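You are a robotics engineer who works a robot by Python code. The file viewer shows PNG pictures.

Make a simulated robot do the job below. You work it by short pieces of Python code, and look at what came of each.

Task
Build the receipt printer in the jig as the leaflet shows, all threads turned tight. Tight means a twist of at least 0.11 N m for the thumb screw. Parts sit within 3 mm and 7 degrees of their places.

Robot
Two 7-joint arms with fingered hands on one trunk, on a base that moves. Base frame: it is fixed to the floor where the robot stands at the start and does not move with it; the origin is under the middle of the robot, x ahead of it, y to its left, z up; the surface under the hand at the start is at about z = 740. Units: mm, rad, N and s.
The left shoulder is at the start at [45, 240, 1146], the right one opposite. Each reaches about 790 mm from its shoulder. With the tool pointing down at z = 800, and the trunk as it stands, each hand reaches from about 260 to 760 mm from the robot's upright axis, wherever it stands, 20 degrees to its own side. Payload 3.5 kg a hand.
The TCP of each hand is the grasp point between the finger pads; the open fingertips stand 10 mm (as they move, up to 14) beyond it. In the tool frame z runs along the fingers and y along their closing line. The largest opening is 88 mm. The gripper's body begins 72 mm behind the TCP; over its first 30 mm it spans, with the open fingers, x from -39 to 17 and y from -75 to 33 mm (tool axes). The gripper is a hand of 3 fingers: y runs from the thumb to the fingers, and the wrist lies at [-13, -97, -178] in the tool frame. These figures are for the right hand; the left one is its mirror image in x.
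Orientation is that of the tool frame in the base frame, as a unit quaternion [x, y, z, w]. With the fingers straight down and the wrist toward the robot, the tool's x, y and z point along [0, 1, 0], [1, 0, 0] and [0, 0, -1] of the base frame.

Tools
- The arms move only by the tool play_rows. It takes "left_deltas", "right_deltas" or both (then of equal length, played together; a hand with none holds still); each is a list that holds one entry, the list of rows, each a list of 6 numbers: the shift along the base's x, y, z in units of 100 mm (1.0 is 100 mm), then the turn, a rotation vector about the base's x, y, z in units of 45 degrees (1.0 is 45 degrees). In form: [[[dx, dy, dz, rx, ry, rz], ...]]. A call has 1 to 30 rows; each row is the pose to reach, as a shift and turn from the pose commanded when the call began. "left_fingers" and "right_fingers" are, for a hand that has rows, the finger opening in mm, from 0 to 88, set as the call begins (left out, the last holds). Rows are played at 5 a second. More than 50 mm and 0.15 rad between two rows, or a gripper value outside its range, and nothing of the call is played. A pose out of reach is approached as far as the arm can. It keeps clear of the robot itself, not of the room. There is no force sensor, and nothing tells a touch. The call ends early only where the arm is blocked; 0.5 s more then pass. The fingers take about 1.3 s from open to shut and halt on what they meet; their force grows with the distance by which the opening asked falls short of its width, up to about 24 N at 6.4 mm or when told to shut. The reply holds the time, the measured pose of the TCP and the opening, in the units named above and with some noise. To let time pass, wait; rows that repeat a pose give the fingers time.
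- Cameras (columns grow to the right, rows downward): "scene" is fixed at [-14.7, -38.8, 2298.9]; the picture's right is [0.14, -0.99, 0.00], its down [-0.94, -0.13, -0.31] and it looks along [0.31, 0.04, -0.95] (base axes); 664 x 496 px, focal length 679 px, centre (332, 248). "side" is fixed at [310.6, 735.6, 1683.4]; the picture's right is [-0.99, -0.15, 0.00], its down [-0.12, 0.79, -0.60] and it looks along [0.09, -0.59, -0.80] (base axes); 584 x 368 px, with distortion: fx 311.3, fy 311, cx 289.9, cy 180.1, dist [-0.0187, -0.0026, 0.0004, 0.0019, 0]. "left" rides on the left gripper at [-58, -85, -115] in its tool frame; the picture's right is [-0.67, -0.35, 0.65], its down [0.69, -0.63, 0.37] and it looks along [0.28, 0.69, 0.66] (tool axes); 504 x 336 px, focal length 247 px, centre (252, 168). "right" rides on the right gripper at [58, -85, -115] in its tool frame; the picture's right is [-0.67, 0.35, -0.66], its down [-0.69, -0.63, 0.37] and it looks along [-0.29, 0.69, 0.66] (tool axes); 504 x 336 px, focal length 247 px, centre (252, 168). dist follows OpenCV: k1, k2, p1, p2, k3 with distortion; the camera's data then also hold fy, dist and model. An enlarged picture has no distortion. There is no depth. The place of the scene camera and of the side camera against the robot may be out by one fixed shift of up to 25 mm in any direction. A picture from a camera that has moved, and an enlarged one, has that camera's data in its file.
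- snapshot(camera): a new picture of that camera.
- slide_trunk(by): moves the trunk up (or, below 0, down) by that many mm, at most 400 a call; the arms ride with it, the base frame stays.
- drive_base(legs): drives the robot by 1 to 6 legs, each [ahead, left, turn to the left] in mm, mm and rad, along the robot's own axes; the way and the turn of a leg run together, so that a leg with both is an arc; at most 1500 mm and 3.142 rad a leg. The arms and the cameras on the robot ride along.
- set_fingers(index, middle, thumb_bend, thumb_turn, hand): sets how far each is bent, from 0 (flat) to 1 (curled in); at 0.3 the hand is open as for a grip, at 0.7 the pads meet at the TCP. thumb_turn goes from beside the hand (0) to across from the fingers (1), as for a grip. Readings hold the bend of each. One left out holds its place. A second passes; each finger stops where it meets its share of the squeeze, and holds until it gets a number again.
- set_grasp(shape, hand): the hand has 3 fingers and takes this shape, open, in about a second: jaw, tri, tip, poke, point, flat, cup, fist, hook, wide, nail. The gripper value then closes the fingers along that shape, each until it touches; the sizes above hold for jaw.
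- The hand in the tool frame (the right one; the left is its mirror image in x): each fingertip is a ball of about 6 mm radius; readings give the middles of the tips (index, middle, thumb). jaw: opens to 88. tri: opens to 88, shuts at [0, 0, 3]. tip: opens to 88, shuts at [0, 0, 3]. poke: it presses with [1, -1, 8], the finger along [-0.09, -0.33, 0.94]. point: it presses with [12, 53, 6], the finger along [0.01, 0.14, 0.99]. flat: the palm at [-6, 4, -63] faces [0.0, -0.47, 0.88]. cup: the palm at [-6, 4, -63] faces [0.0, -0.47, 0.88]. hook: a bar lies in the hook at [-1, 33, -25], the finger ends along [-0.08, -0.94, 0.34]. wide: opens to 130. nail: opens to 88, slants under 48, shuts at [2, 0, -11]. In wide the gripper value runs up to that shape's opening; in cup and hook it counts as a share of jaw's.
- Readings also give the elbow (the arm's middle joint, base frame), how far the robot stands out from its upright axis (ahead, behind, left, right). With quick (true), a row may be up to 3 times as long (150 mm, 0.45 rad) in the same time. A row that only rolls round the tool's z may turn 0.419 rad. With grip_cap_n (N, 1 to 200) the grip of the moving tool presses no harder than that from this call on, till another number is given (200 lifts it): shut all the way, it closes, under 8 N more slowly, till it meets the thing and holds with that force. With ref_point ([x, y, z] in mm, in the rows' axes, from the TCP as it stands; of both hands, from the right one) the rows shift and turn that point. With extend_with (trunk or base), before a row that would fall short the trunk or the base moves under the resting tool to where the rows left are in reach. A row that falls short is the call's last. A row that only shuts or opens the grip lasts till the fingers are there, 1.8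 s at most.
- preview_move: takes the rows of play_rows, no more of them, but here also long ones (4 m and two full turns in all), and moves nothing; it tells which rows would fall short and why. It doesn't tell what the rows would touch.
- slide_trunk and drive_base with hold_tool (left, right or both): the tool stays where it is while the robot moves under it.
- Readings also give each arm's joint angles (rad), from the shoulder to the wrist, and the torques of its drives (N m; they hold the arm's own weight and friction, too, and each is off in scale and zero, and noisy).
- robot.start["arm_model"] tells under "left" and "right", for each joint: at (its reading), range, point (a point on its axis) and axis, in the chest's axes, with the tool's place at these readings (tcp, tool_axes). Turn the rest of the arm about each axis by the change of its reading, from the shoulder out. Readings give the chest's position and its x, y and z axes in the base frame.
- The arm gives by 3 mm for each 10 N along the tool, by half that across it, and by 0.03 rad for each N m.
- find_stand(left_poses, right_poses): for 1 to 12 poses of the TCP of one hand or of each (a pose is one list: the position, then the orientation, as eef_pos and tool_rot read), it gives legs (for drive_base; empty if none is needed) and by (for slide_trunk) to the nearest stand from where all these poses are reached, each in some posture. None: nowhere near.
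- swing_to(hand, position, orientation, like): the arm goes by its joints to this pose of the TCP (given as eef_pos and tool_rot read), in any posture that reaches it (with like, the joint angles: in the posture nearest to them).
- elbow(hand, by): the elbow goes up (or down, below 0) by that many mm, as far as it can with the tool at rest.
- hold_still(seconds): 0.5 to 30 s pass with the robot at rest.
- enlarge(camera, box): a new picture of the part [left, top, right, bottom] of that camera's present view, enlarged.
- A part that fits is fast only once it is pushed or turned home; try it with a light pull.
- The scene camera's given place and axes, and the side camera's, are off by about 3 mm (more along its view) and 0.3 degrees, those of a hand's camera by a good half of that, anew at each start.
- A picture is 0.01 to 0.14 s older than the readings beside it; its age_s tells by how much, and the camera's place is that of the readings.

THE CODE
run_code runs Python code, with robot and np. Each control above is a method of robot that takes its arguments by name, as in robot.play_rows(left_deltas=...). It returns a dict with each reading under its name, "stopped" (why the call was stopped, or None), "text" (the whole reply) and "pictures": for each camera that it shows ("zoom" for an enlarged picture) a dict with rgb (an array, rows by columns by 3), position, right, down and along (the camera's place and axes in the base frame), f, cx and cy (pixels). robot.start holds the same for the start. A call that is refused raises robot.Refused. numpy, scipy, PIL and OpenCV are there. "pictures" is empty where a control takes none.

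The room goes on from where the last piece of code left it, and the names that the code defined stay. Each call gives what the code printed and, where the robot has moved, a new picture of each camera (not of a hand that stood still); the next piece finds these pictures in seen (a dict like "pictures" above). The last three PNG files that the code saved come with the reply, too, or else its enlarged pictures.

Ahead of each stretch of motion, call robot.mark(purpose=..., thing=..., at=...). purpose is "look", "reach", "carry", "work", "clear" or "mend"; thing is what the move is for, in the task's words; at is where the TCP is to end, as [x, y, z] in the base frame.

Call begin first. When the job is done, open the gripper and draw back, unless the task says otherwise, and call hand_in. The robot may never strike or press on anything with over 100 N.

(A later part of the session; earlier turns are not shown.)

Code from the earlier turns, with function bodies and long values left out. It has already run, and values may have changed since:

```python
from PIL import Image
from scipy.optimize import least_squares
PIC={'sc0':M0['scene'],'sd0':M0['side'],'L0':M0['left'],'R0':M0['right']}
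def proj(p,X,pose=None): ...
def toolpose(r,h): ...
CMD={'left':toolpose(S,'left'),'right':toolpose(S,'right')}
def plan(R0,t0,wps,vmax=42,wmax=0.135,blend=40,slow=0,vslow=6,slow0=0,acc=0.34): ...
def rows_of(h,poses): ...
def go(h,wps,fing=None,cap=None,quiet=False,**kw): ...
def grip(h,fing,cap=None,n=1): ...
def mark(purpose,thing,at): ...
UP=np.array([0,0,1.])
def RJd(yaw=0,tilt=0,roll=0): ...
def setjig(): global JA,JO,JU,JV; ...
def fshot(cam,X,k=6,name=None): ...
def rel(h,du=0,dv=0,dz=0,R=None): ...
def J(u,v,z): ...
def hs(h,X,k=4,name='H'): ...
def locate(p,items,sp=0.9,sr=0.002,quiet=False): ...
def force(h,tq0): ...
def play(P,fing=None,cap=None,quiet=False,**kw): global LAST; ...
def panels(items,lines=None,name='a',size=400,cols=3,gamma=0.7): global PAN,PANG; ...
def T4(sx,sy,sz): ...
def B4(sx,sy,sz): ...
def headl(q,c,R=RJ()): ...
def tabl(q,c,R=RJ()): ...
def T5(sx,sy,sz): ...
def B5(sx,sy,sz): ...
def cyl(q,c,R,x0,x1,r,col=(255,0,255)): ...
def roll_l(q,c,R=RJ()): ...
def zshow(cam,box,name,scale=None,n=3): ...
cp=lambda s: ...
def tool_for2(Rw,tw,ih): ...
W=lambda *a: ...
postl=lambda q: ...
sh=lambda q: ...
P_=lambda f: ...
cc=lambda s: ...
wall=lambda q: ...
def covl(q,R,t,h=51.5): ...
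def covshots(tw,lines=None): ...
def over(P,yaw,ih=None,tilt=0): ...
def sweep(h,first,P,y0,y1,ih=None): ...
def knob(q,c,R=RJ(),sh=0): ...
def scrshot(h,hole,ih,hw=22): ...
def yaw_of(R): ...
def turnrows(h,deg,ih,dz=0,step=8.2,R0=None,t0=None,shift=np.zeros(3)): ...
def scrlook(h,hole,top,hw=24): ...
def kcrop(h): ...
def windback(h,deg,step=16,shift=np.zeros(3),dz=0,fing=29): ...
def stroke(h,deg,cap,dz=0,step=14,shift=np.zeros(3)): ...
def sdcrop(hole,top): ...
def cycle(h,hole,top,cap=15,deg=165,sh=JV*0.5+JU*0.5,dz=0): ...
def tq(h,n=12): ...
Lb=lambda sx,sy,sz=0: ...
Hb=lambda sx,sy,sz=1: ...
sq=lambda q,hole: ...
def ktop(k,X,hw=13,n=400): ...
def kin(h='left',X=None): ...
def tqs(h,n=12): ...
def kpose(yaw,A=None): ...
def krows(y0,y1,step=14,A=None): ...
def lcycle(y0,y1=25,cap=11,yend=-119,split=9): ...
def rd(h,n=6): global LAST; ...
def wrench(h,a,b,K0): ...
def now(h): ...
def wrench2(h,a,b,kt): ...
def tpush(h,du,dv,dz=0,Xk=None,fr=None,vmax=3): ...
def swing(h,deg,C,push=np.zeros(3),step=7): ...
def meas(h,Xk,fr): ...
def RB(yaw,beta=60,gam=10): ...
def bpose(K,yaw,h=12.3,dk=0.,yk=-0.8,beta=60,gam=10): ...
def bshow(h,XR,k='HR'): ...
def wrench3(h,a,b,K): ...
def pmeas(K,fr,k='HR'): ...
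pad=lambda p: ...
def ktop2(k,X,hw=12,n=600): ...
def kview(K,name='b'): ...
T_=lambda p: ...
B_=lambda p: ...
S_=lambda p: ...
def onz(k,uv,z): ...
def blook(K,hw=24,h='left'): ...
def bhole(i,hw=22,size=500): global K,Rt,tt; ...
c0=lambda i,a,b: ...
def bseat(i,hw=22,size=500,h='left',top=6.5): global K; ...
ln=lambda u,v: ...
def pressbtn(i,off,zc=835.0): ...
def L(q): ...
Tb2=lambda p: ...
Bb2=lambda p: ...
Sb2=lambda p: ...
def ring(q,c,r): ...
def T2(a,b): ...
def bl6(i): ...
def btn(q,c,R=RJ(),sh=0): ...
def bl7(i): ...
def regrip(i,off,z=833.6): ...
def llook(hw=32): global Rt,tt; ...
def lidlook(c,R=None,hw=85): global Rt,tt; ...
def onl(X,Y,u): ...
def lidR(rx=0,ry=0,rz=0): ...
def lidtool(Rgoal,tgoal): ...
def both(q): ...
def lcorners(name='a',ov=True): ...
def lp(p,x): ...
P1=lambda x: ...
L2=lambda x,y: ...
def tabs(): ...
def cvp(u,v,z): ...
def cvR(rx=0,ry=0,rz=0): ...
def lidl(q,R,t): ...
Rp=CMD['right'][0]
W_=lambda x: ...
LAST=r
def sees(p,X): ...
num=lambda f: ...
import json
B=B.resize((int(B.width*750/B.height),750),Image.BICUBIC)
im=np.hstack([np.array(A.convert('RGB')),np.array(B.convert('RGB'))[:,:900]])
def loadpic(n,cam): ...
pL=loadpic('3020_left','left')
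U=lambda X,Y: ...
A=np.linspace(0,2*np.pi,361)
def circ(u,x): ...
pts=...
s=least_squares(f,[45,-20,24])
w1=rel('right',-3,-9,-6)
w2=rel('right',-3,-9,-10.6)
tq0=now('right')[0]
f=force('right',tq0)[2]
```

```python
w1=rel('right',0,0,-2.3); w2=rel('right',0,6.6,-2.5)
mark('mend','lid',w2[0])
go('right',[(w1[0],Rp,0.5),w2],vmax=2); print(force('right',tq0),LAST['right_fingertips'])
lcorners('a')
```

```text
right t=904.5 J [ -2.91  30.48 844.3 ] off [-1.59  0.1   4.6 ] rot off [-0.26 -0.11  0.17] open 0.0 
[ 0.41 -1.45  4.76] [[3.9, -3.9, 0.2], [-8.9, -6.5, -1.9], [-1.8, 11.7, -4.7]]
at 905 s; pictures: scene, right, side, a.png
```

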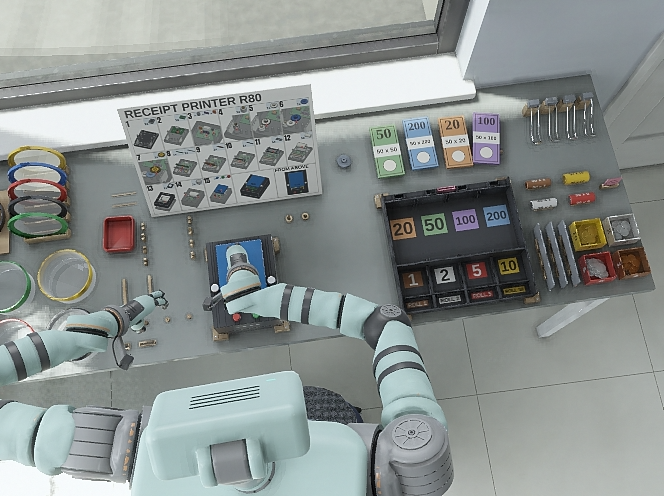

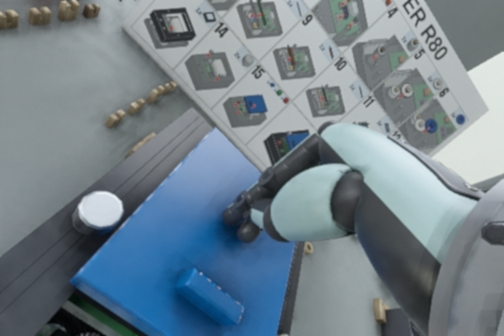

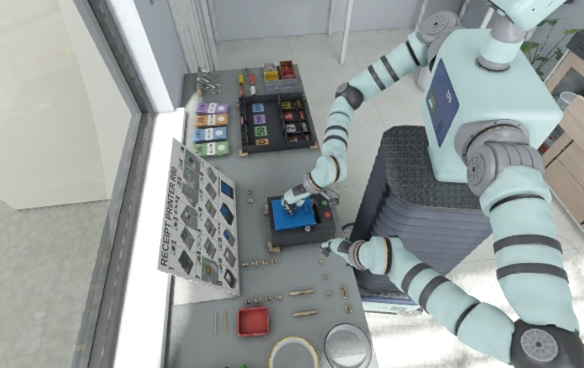

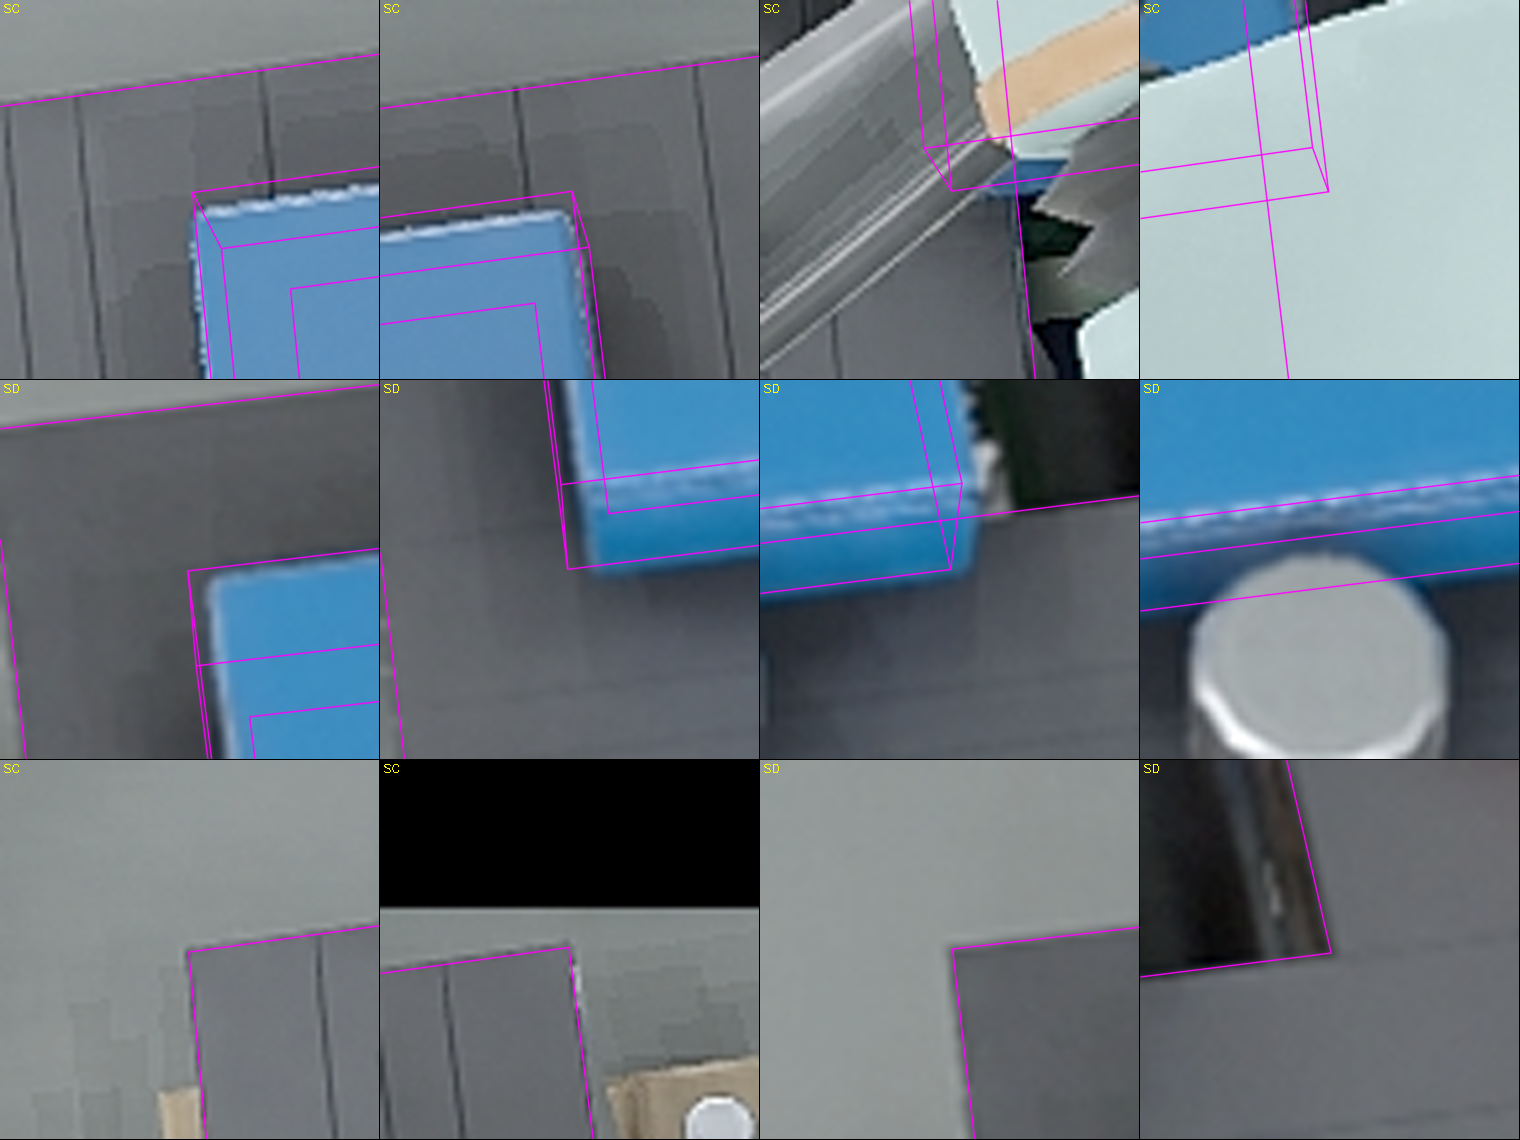

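```python
w1=rel('right',0.3,3.0,0); w2=rel('right',0.3,3.0,-7.5)
mark('work','lid',[w2[0][0],w2[0][1],842])
go('right',[(w1[0],Rp,0.6),w2],vmax=1.8); print(force('right',tq0),LAST['right_fingertips'])
lcorners('a'); lcorners('b',False)
```

```text
right t=908.3 J [ -3.52  33.69 842.3 ] off [-2.5   0.31 10.1 ] rot off [0.04 0.25 0.28] open 0.0 
[ 2.23  4.43 25.11] [[3.4, -5.9, -0.3], [-8.9, -6.5, -1.9], [-1.1, 11.1, -2.5]]
at 911 s; pictures: scene, right, side, a.png, b.png
```

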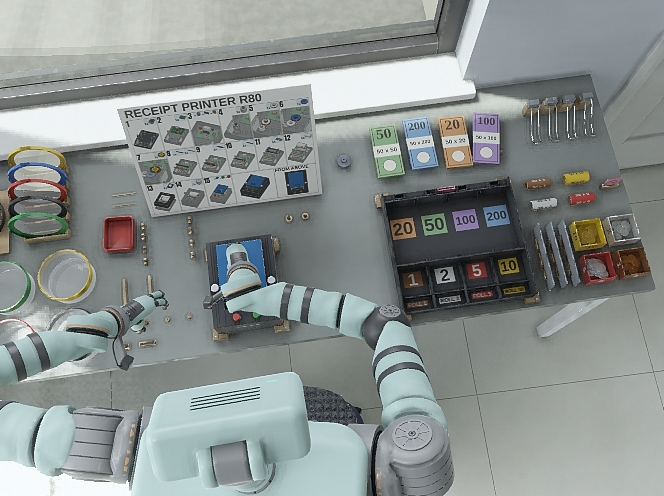

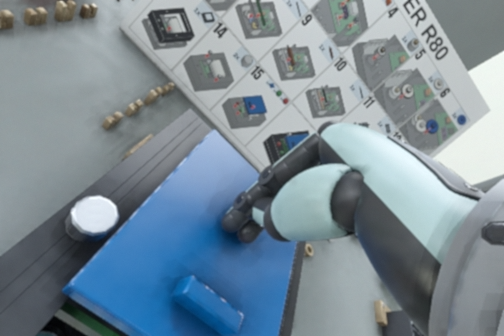

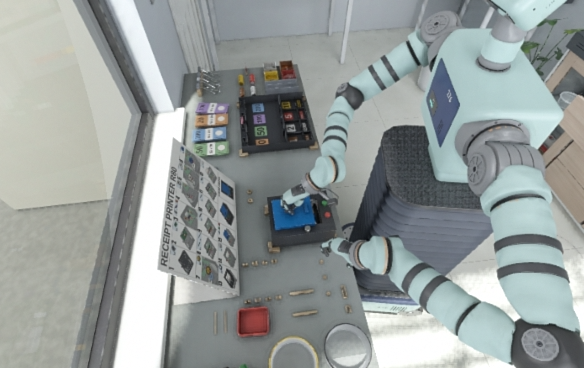

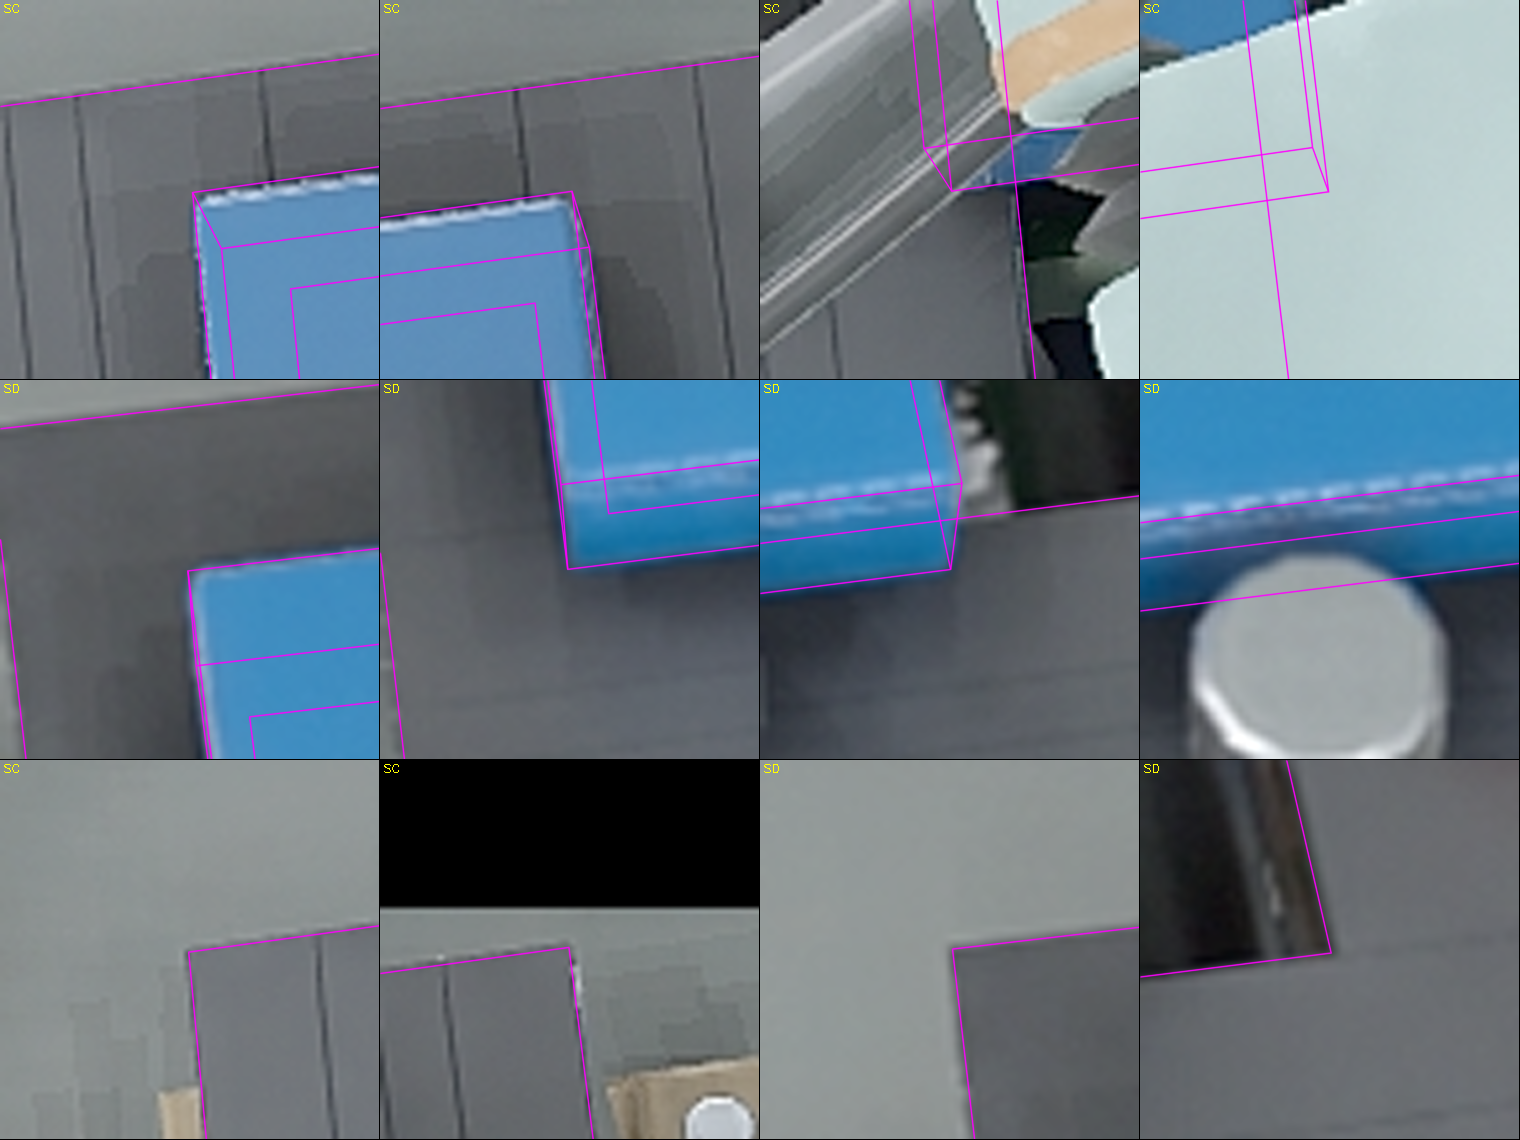

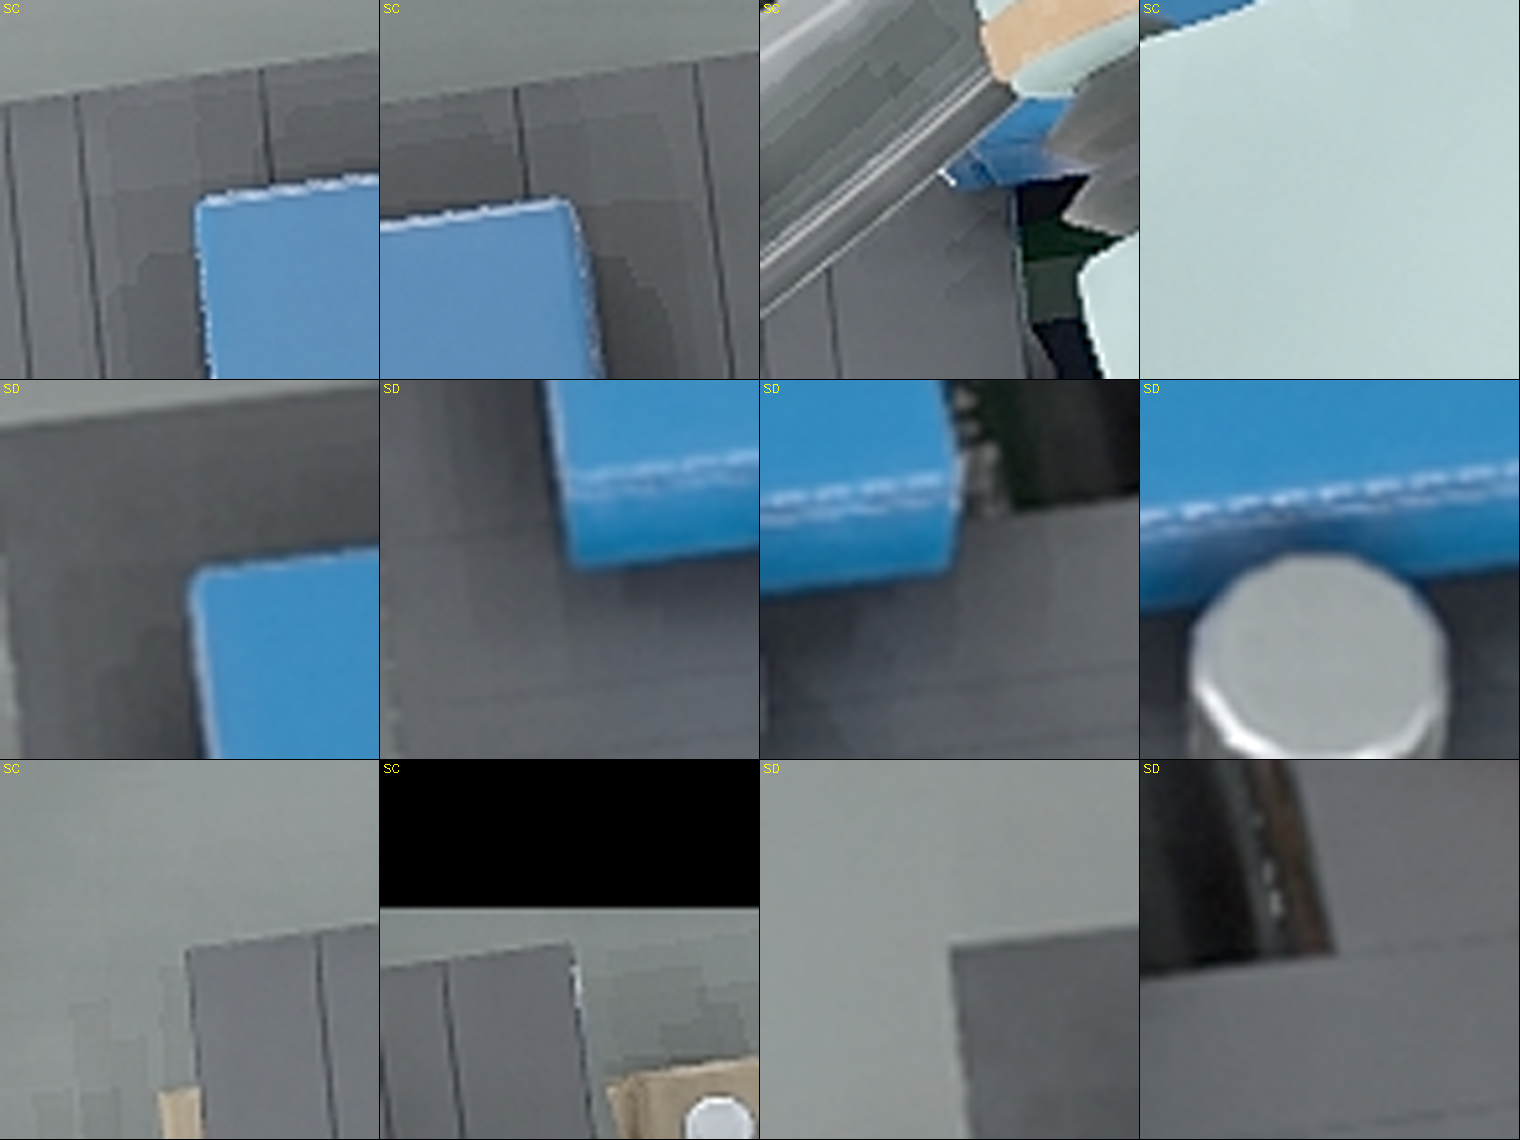

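```python
c=CMD['right'][1].copy(); Rh=RJd(0,-2)
tg=J(1.4,-18.8,846.6)
mark('work','lid',tg)
c1=c.copy(); c1[2]=853
go('right',[(c1,Rp)],vmax=9,quiet=True)
go('right',[(c1+UP*15-JV*8,Rp,10),(tg+UP*20,Rh,10),(tg,Rh)],fing=26,vmax=10,slow=8,vslow=4)
HND=cvp(0,24.1-41.8,25.9); tlid=cvp(0,24.1,13.9)
llook(); lcorners('b')
```

```text
right t=916.5 J [  0.19 -20.01 849.1 ] off [-1.21 -1.21  2.5 ] rot off [-0.12 -0.03  0.07] open 9.9 
tool [ -0.53 -19.56 849.51] [array([ -4.73, -22.45, 852.01]), array([  8.87, -22.46, 855.62]), array([  0.56, -12.52, 854.44])]
at 920 s; pictures: scene, right, side, a.png, b.png
```

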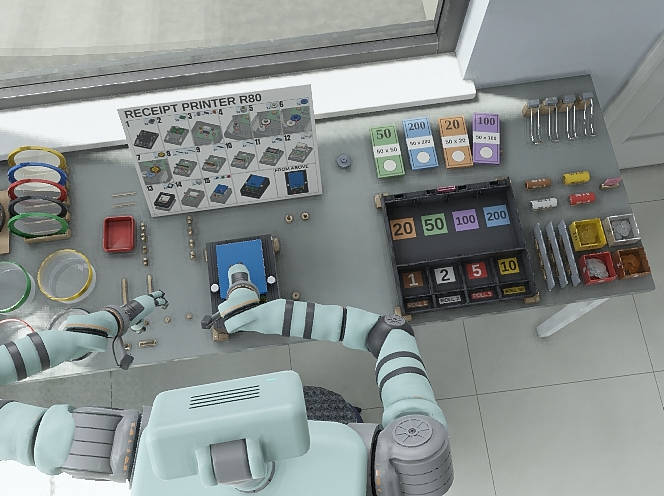

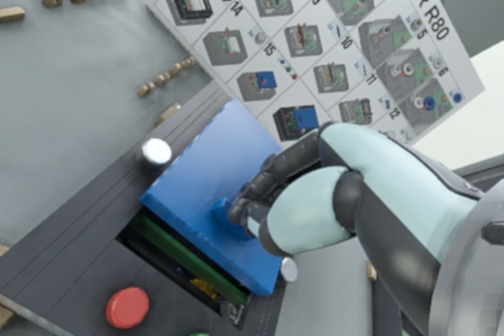

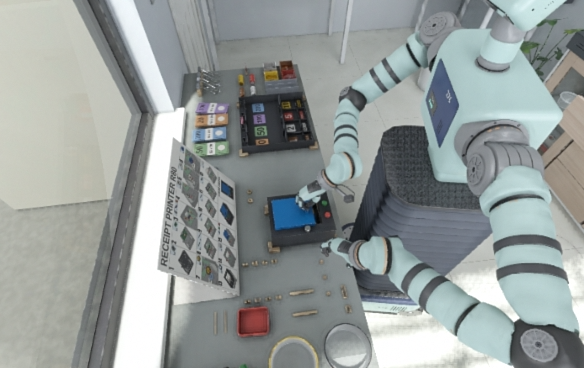

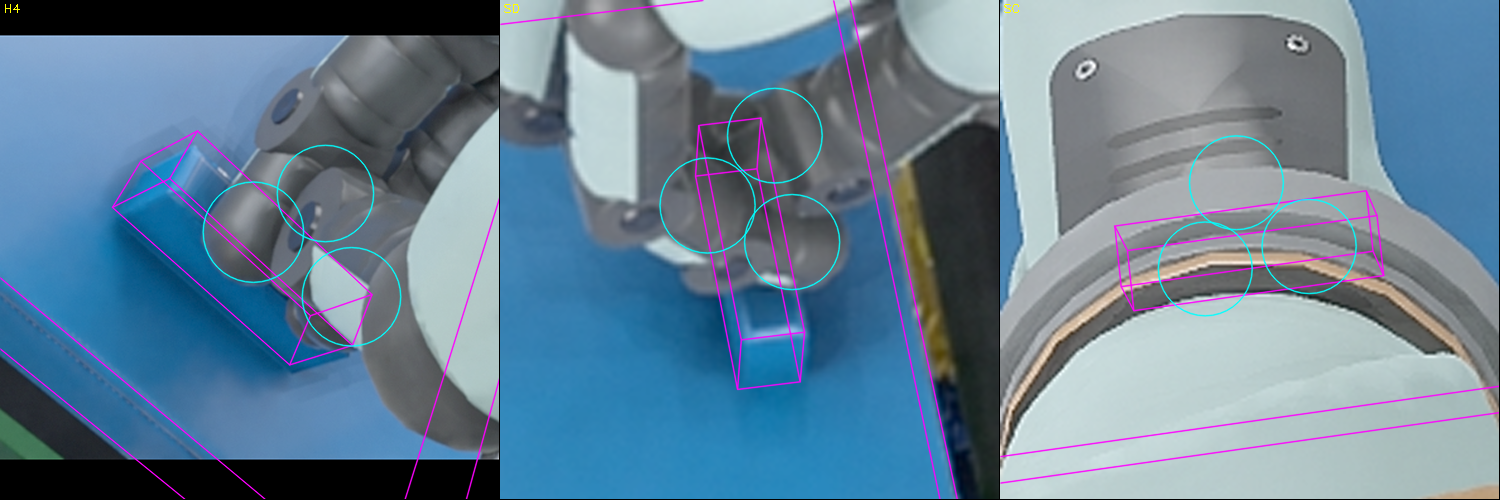

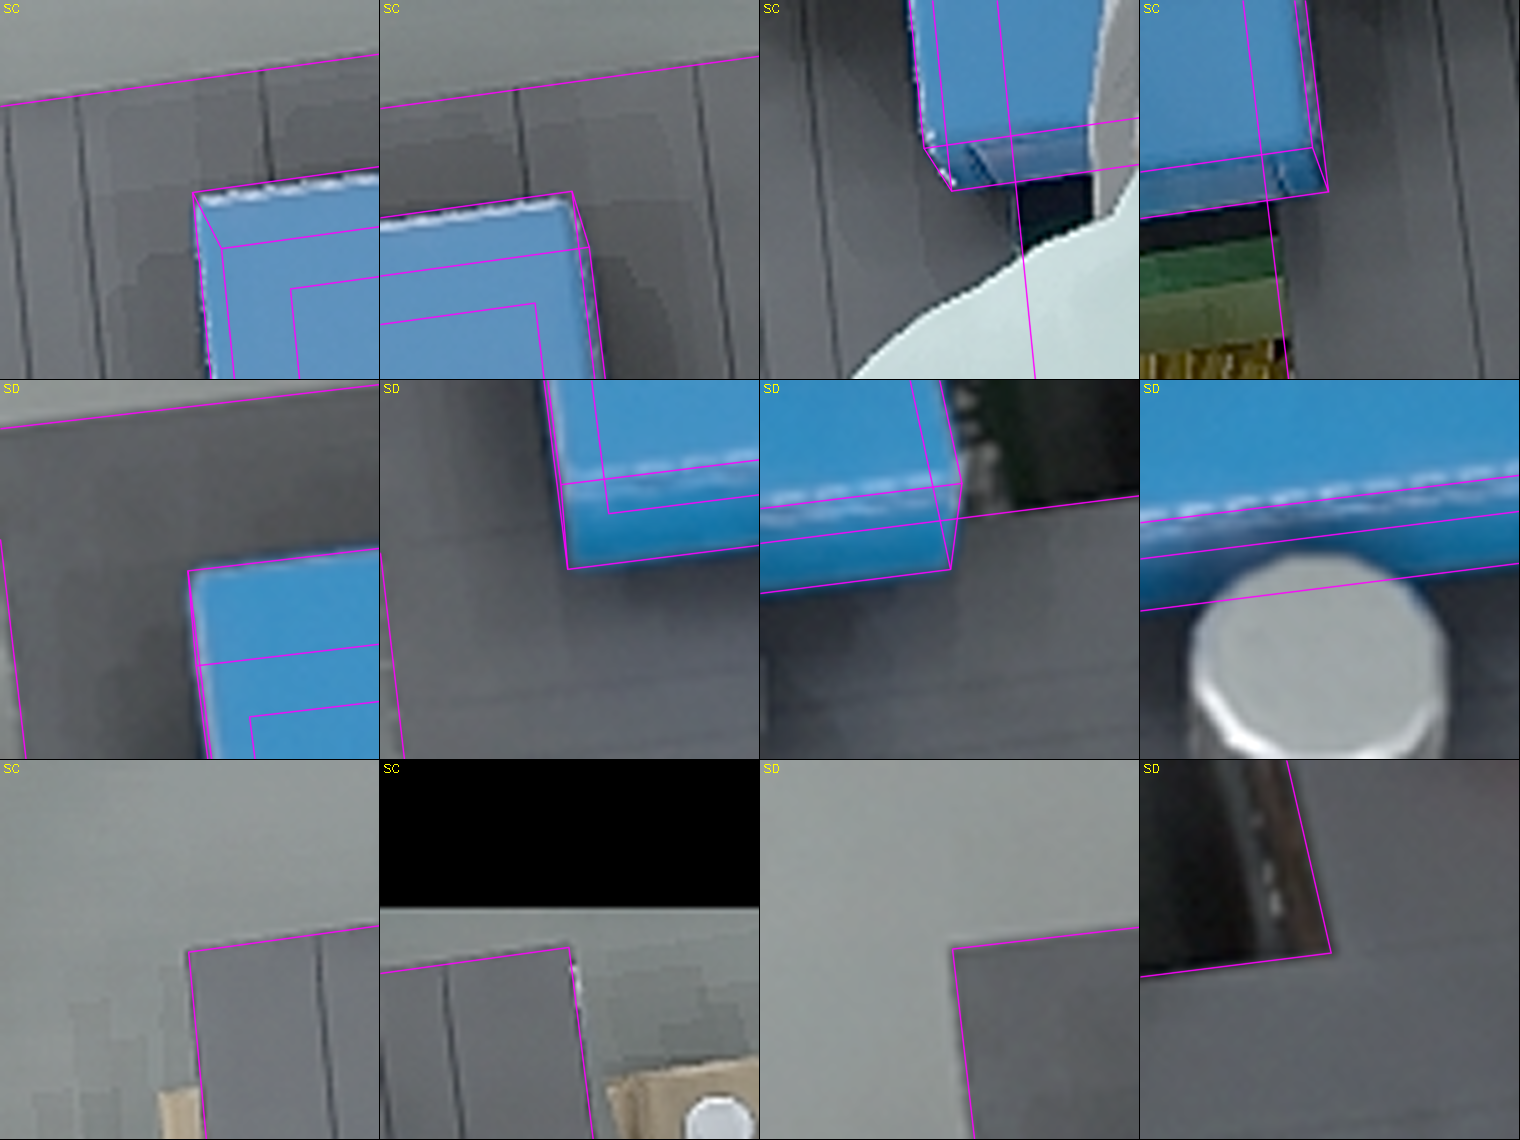

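```python
print(LAST['right_bend'],LAST['right_fingertips'])
w=rel('right',0,0,28); mark('mend','lid',w[0])
go('right',[w],vmax=12); print(LAST['right_bend'],LAST['right_fingertips'])
R_,t_=toolpose(LAST,'right'); hs('right',t_,3,'H4'); hs('left',t_,5,'HL'); fshot('side',t_,6,name='SD')
panels([(k_,t_+UP*8,36) for k_ in('H4','SD','HL')],size=500,name='a',gamma=0.6)
```

```text
[0.75, 0.76, 0.78, 1.0] [[4.2, -2.8, -2.6], [-9.4, -2.7, -6.2], [-1.1, 7.2, -4.7]]
right t=921.8 J [ -2.15 -21.2  876.8 ] off [-3.55 -2.4   2.2 ] rot off [-0.12 -0.03  0.07] open 9.9 
[0.75, 0.76, 0.78, 1.0] [[4.4, -2.0, -3.4], [-9.4, -2.7, -6.2], [-1.1, 7.2, -4.7]]
at 924 s; pictures: scene, right, side, a.png
```

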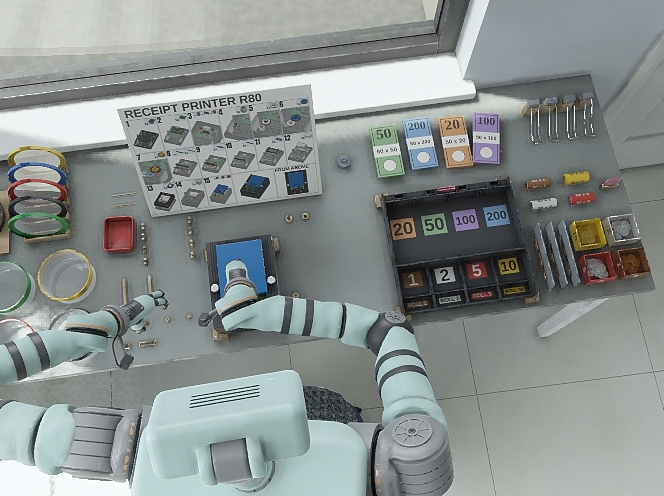

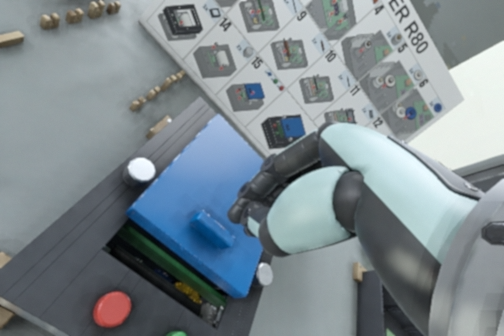

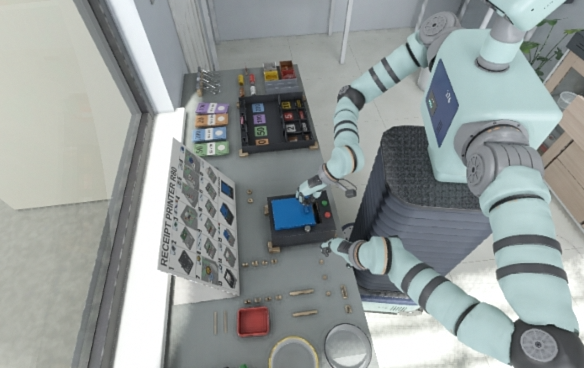

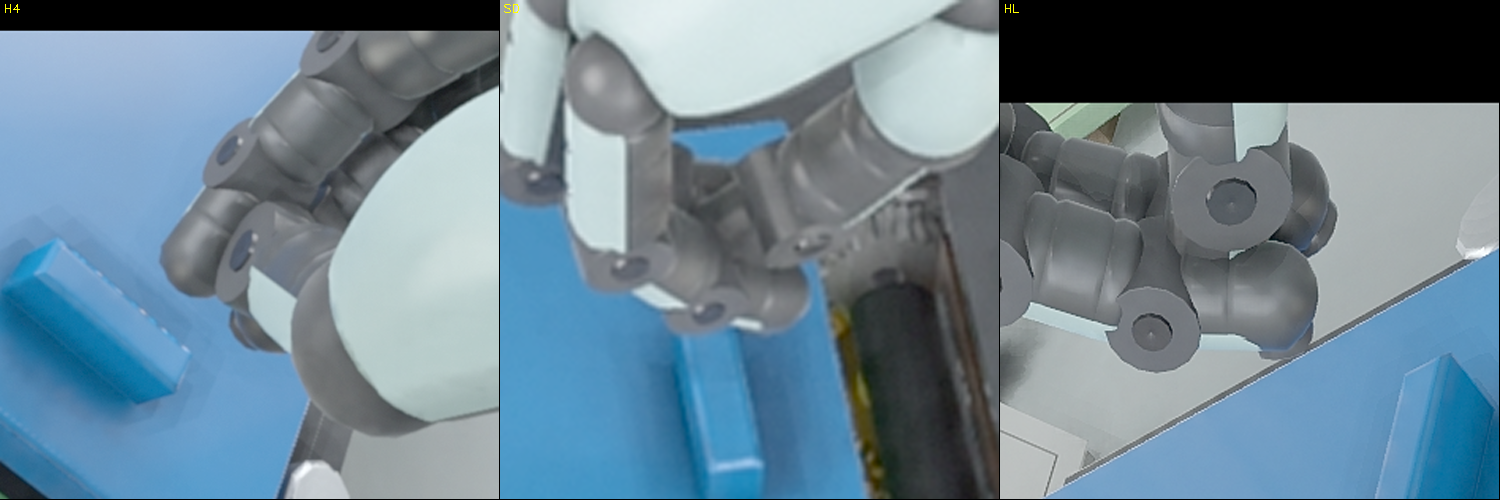

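```python
grip('right',88,cap=200); print(LAST['right_bend'],LAST['right_fingertips'])
```

```text
right t=930.8 J [ -2.02 -21.13 876.6 ] off [-3.42 -2.33  2.  ] rot off [-0.12 -0.03  0.07] open 82.8 
[0.3, 0.3, 0.33, 0.98] [[5.1, 49.2, 3.4], [-9.3, 50.1, 4.6], [-0.4, -49.9, 1.5]]
at 931 s; pictures: scene, right, side
```

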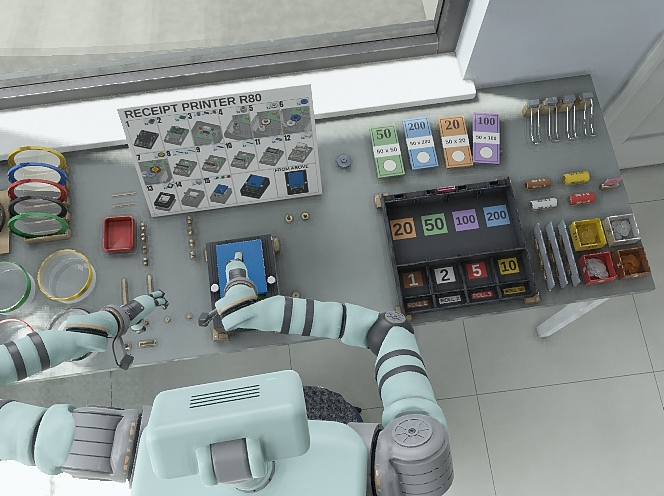

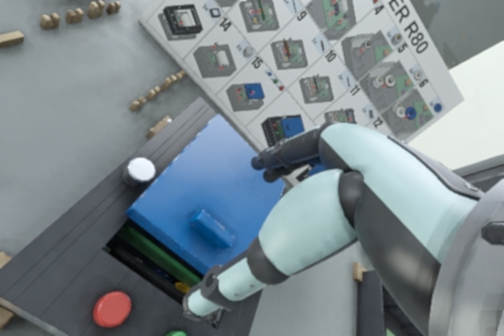

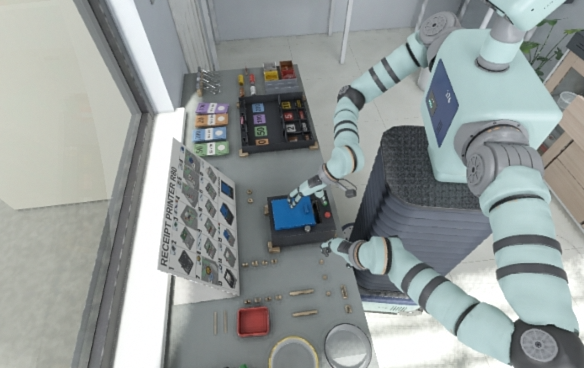

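```python
tg=J(1.2,-17.8,846.3); mark('work','lid',tg)
go('right',[(tg,Rh)],fing=22,cap=200,vmax=5,slow=8,vslow=3.5); print(LAST['right_fingertips'])
llook()
```

```text
right t=934.4 J [  0.32 -18.17 847.2 ] off [-0.88 -0.37  0.9 ] rot off [-0.21 -0.1   0.07] open 22.9 
[[4.8, 17.4, 3.1], [-8.7, 16.5, 3.5], [0.1, -18.2, 2.4]]
tool [ -0.35 -18.16 847.69] [array([ -5.17,  -0.67, 845.15]), array([  8.33,  -1.54, 844.74]), array([ -0.42, -36.27, 844.7 ])]
at 934 s; pictures: scene, right, side, a.png
```

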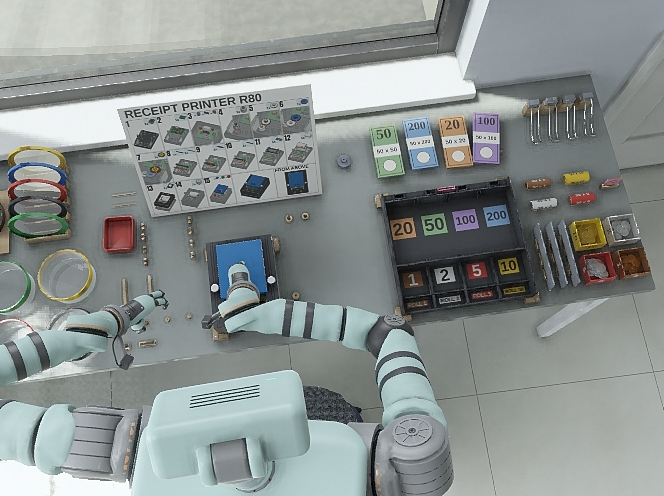

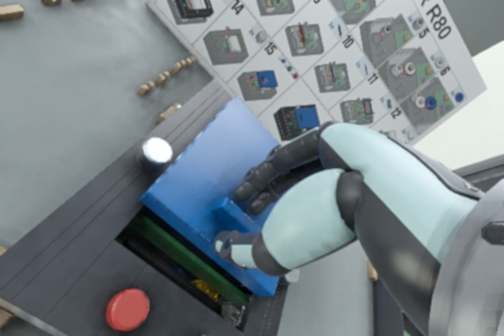

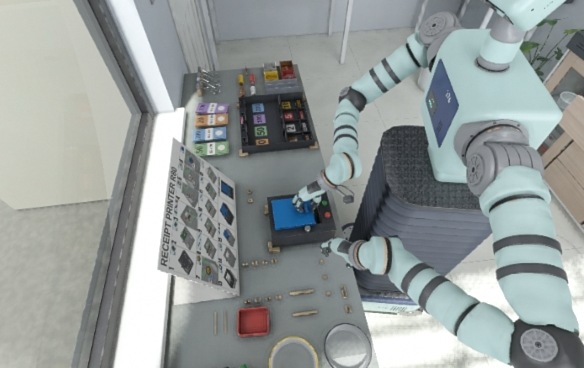

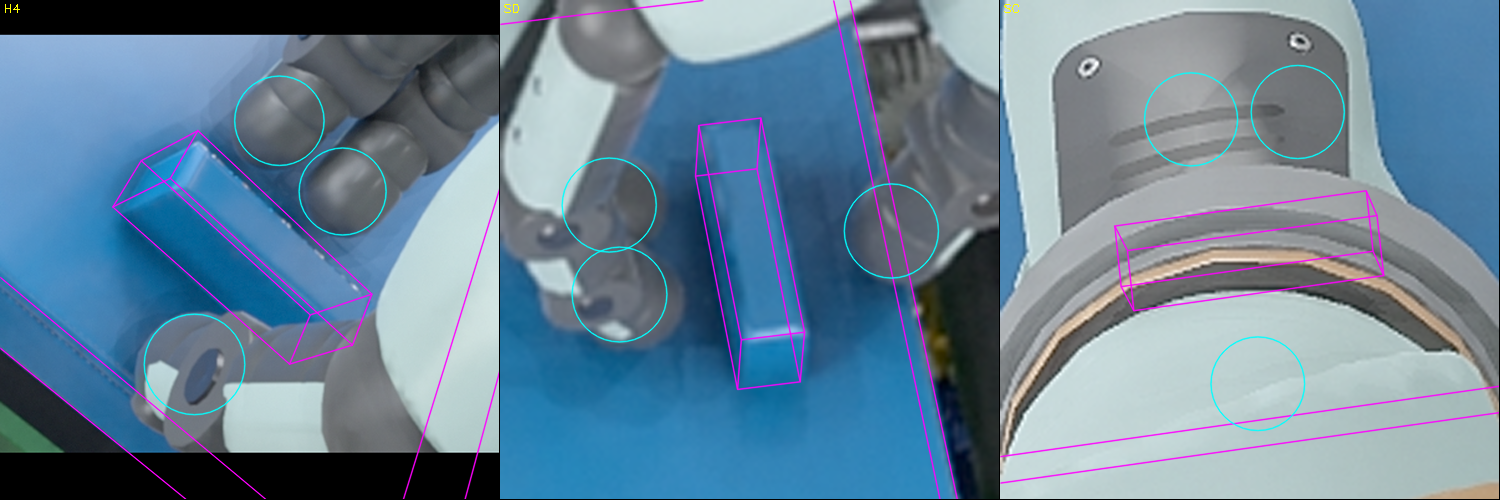

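```python
mark('work','lid',CMD['right'][1]+UP*3)
grip('right',0,cap=3); tq0=now('right')[0]; print(LAST['right_fingertips'])
go('right',[rel('right',0,0,3.2)],vmax=1.5); print(force('right',tq0),LAST['right_fingertips'])
llook(); lcorners('b')
```

```text
right t=935.9 J [  0.13 -18.12 847.3 ] off [-1.07 -0.32  1.  ] rot off [-0.12 -0.03  0.07] open 5.6 
[[4.9, 7.8, 4.3], [-8.7, 9.0, 4.0], [-0.7, -8.6, 1.4]]
right t=937.0 J [ -0.71 -18.81 850.5 ] off [-1.91 -1.01  1.  ] rot off [-0.21 -0.1   0.07] open 3.4 
[ 0.37 -0.92 -4.94] [[4.9, 7.8, 4.3], [-8.7, 9.0, 4.0], [0.2, -8.9, 2.9]]
tool [ -1.2  -18.25 850.12] [array([ -6.1 , -10.32, 846.05]), array([  7.5 ,  -9.12, 846.42]), array([ -1.38, -27.05, 846.94])]
at 937 s; pictures: scene, right, side, a.png, b.png
```

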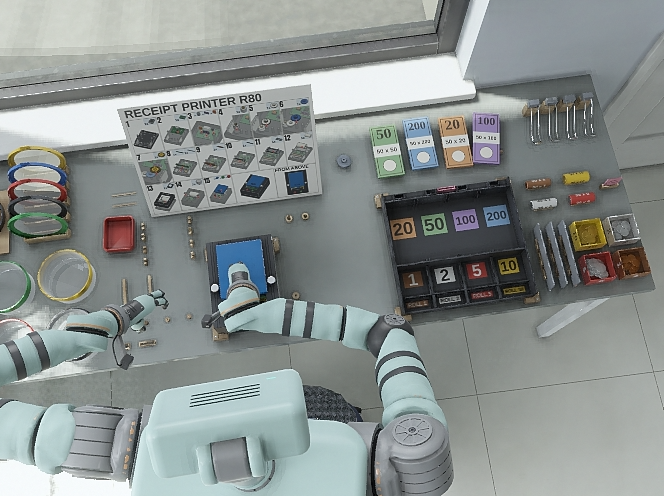

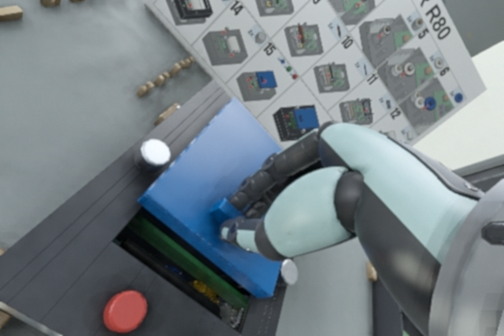

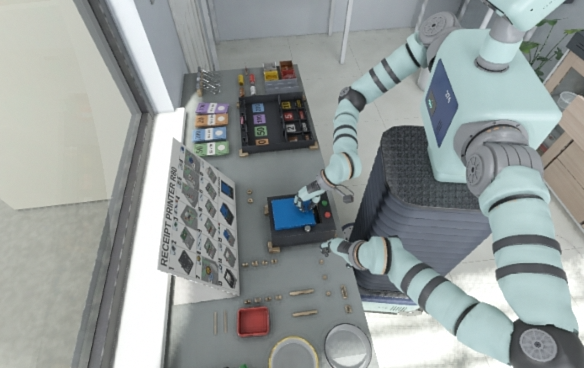

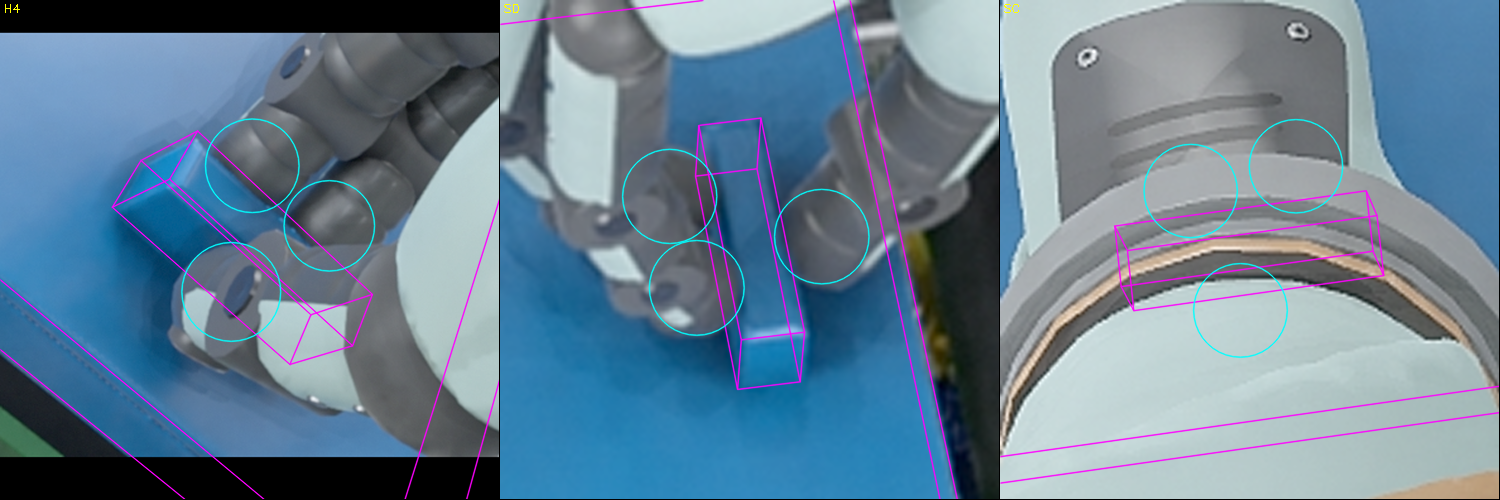

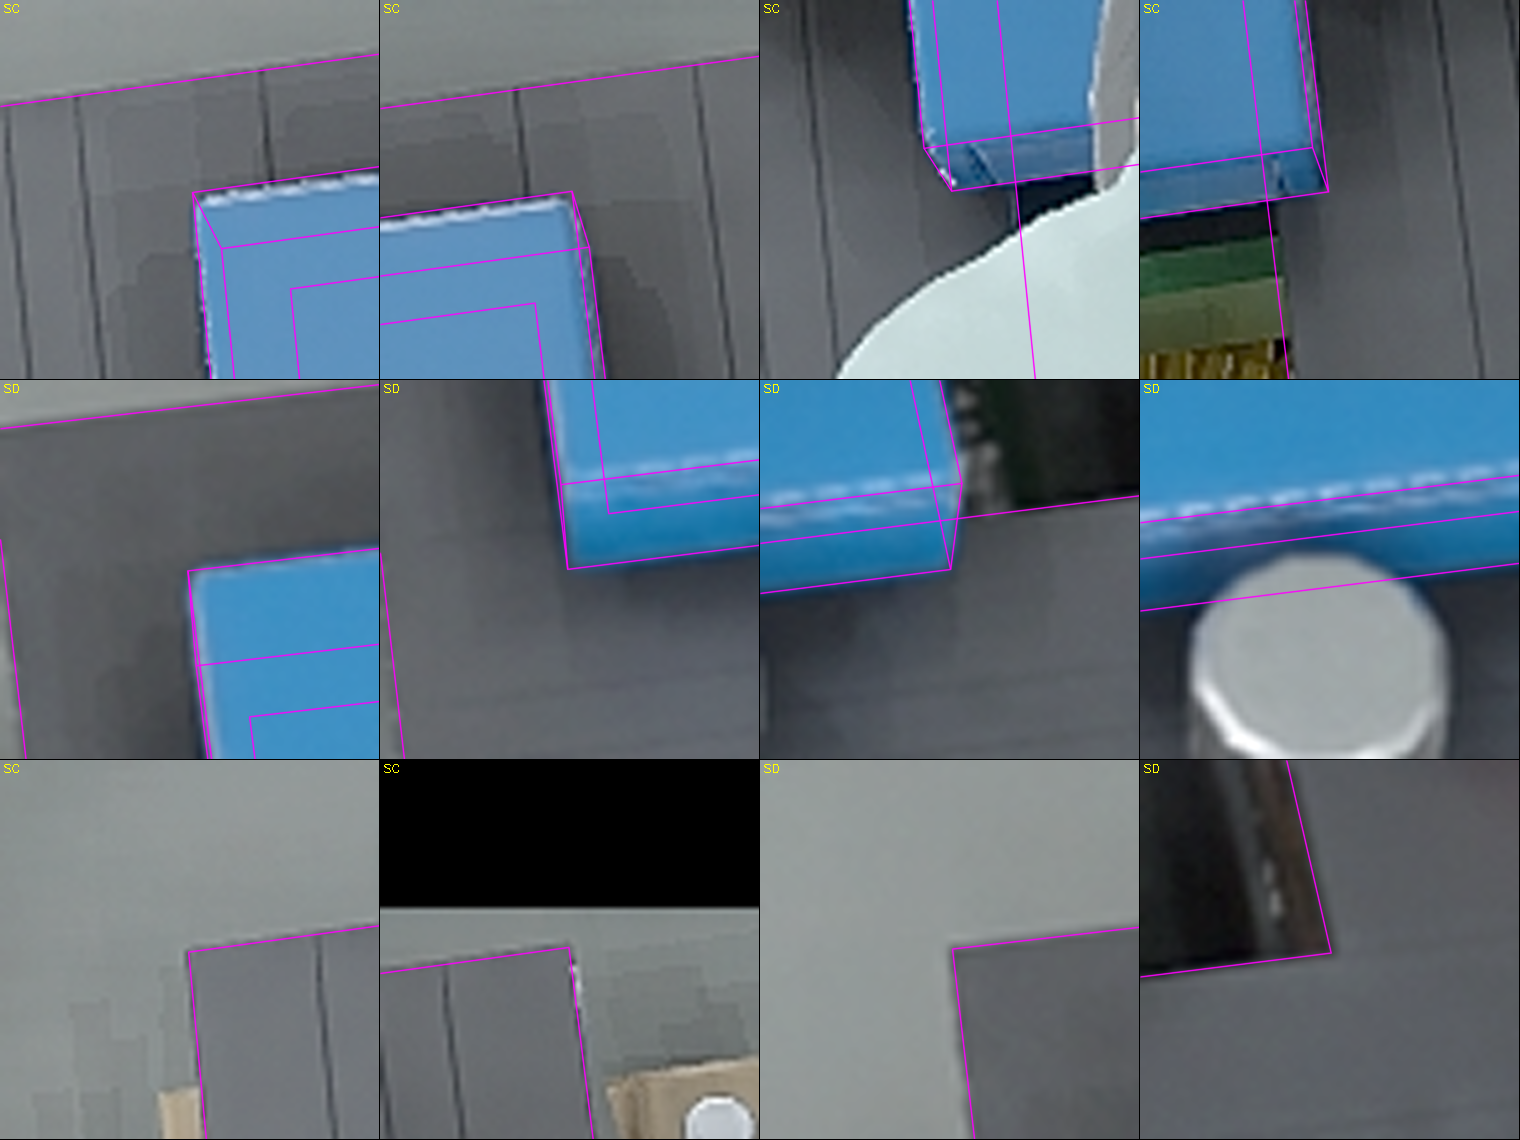

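```python
c=CMD['right'][1]; tg=J(200,-50,905)
mark('clear','lid',tg)
ps=[(c+UP*1,Rh),(c+UP*4,Rh)]+plan(Rh,c+UP*4,[(c+UP*48+JU*6,Rh,25),(tg,Rh)],vmax=32)
r=robot.preview_move(right_deltas=[rows_of('right',ps)]); print(r['text'][:200])
play({'right':ps},{'right':60},cap=200)
Rl,tl=cvR(),cvp(0,24.1,13.8)
lcorners('b')
c=cvp(0,0,0); fshot('scene',c,5,name='SC'); fshot('side',c,5,name='SD'); hs('left',c,2.2,'HL'); hs('right',c,1.6,'HR')
panels([('SC',c,125),('SD',c,125),('HL',c,125)],size=640,cols=3,name='a',gamma=0.65)
zshow('scene',[238,163,318,205],'lf',scale=1.6)
```

```text
every row is in reach
right fingertips at the last pose, as now bent (base frame): [[386.0, 21.0, 903.0], [391.0, 8.0, 903.0], [371.0, 11.0, 903.0]]
right t=939.9 J [198.58 -52.15 906.7 ] off [-1.42 -2.15  1.7 ] rot off [-0.12 -0.03  0.07] open 61.2
at 940 s; pictures: scene, right, side, b.png, a.png, lf.png
```

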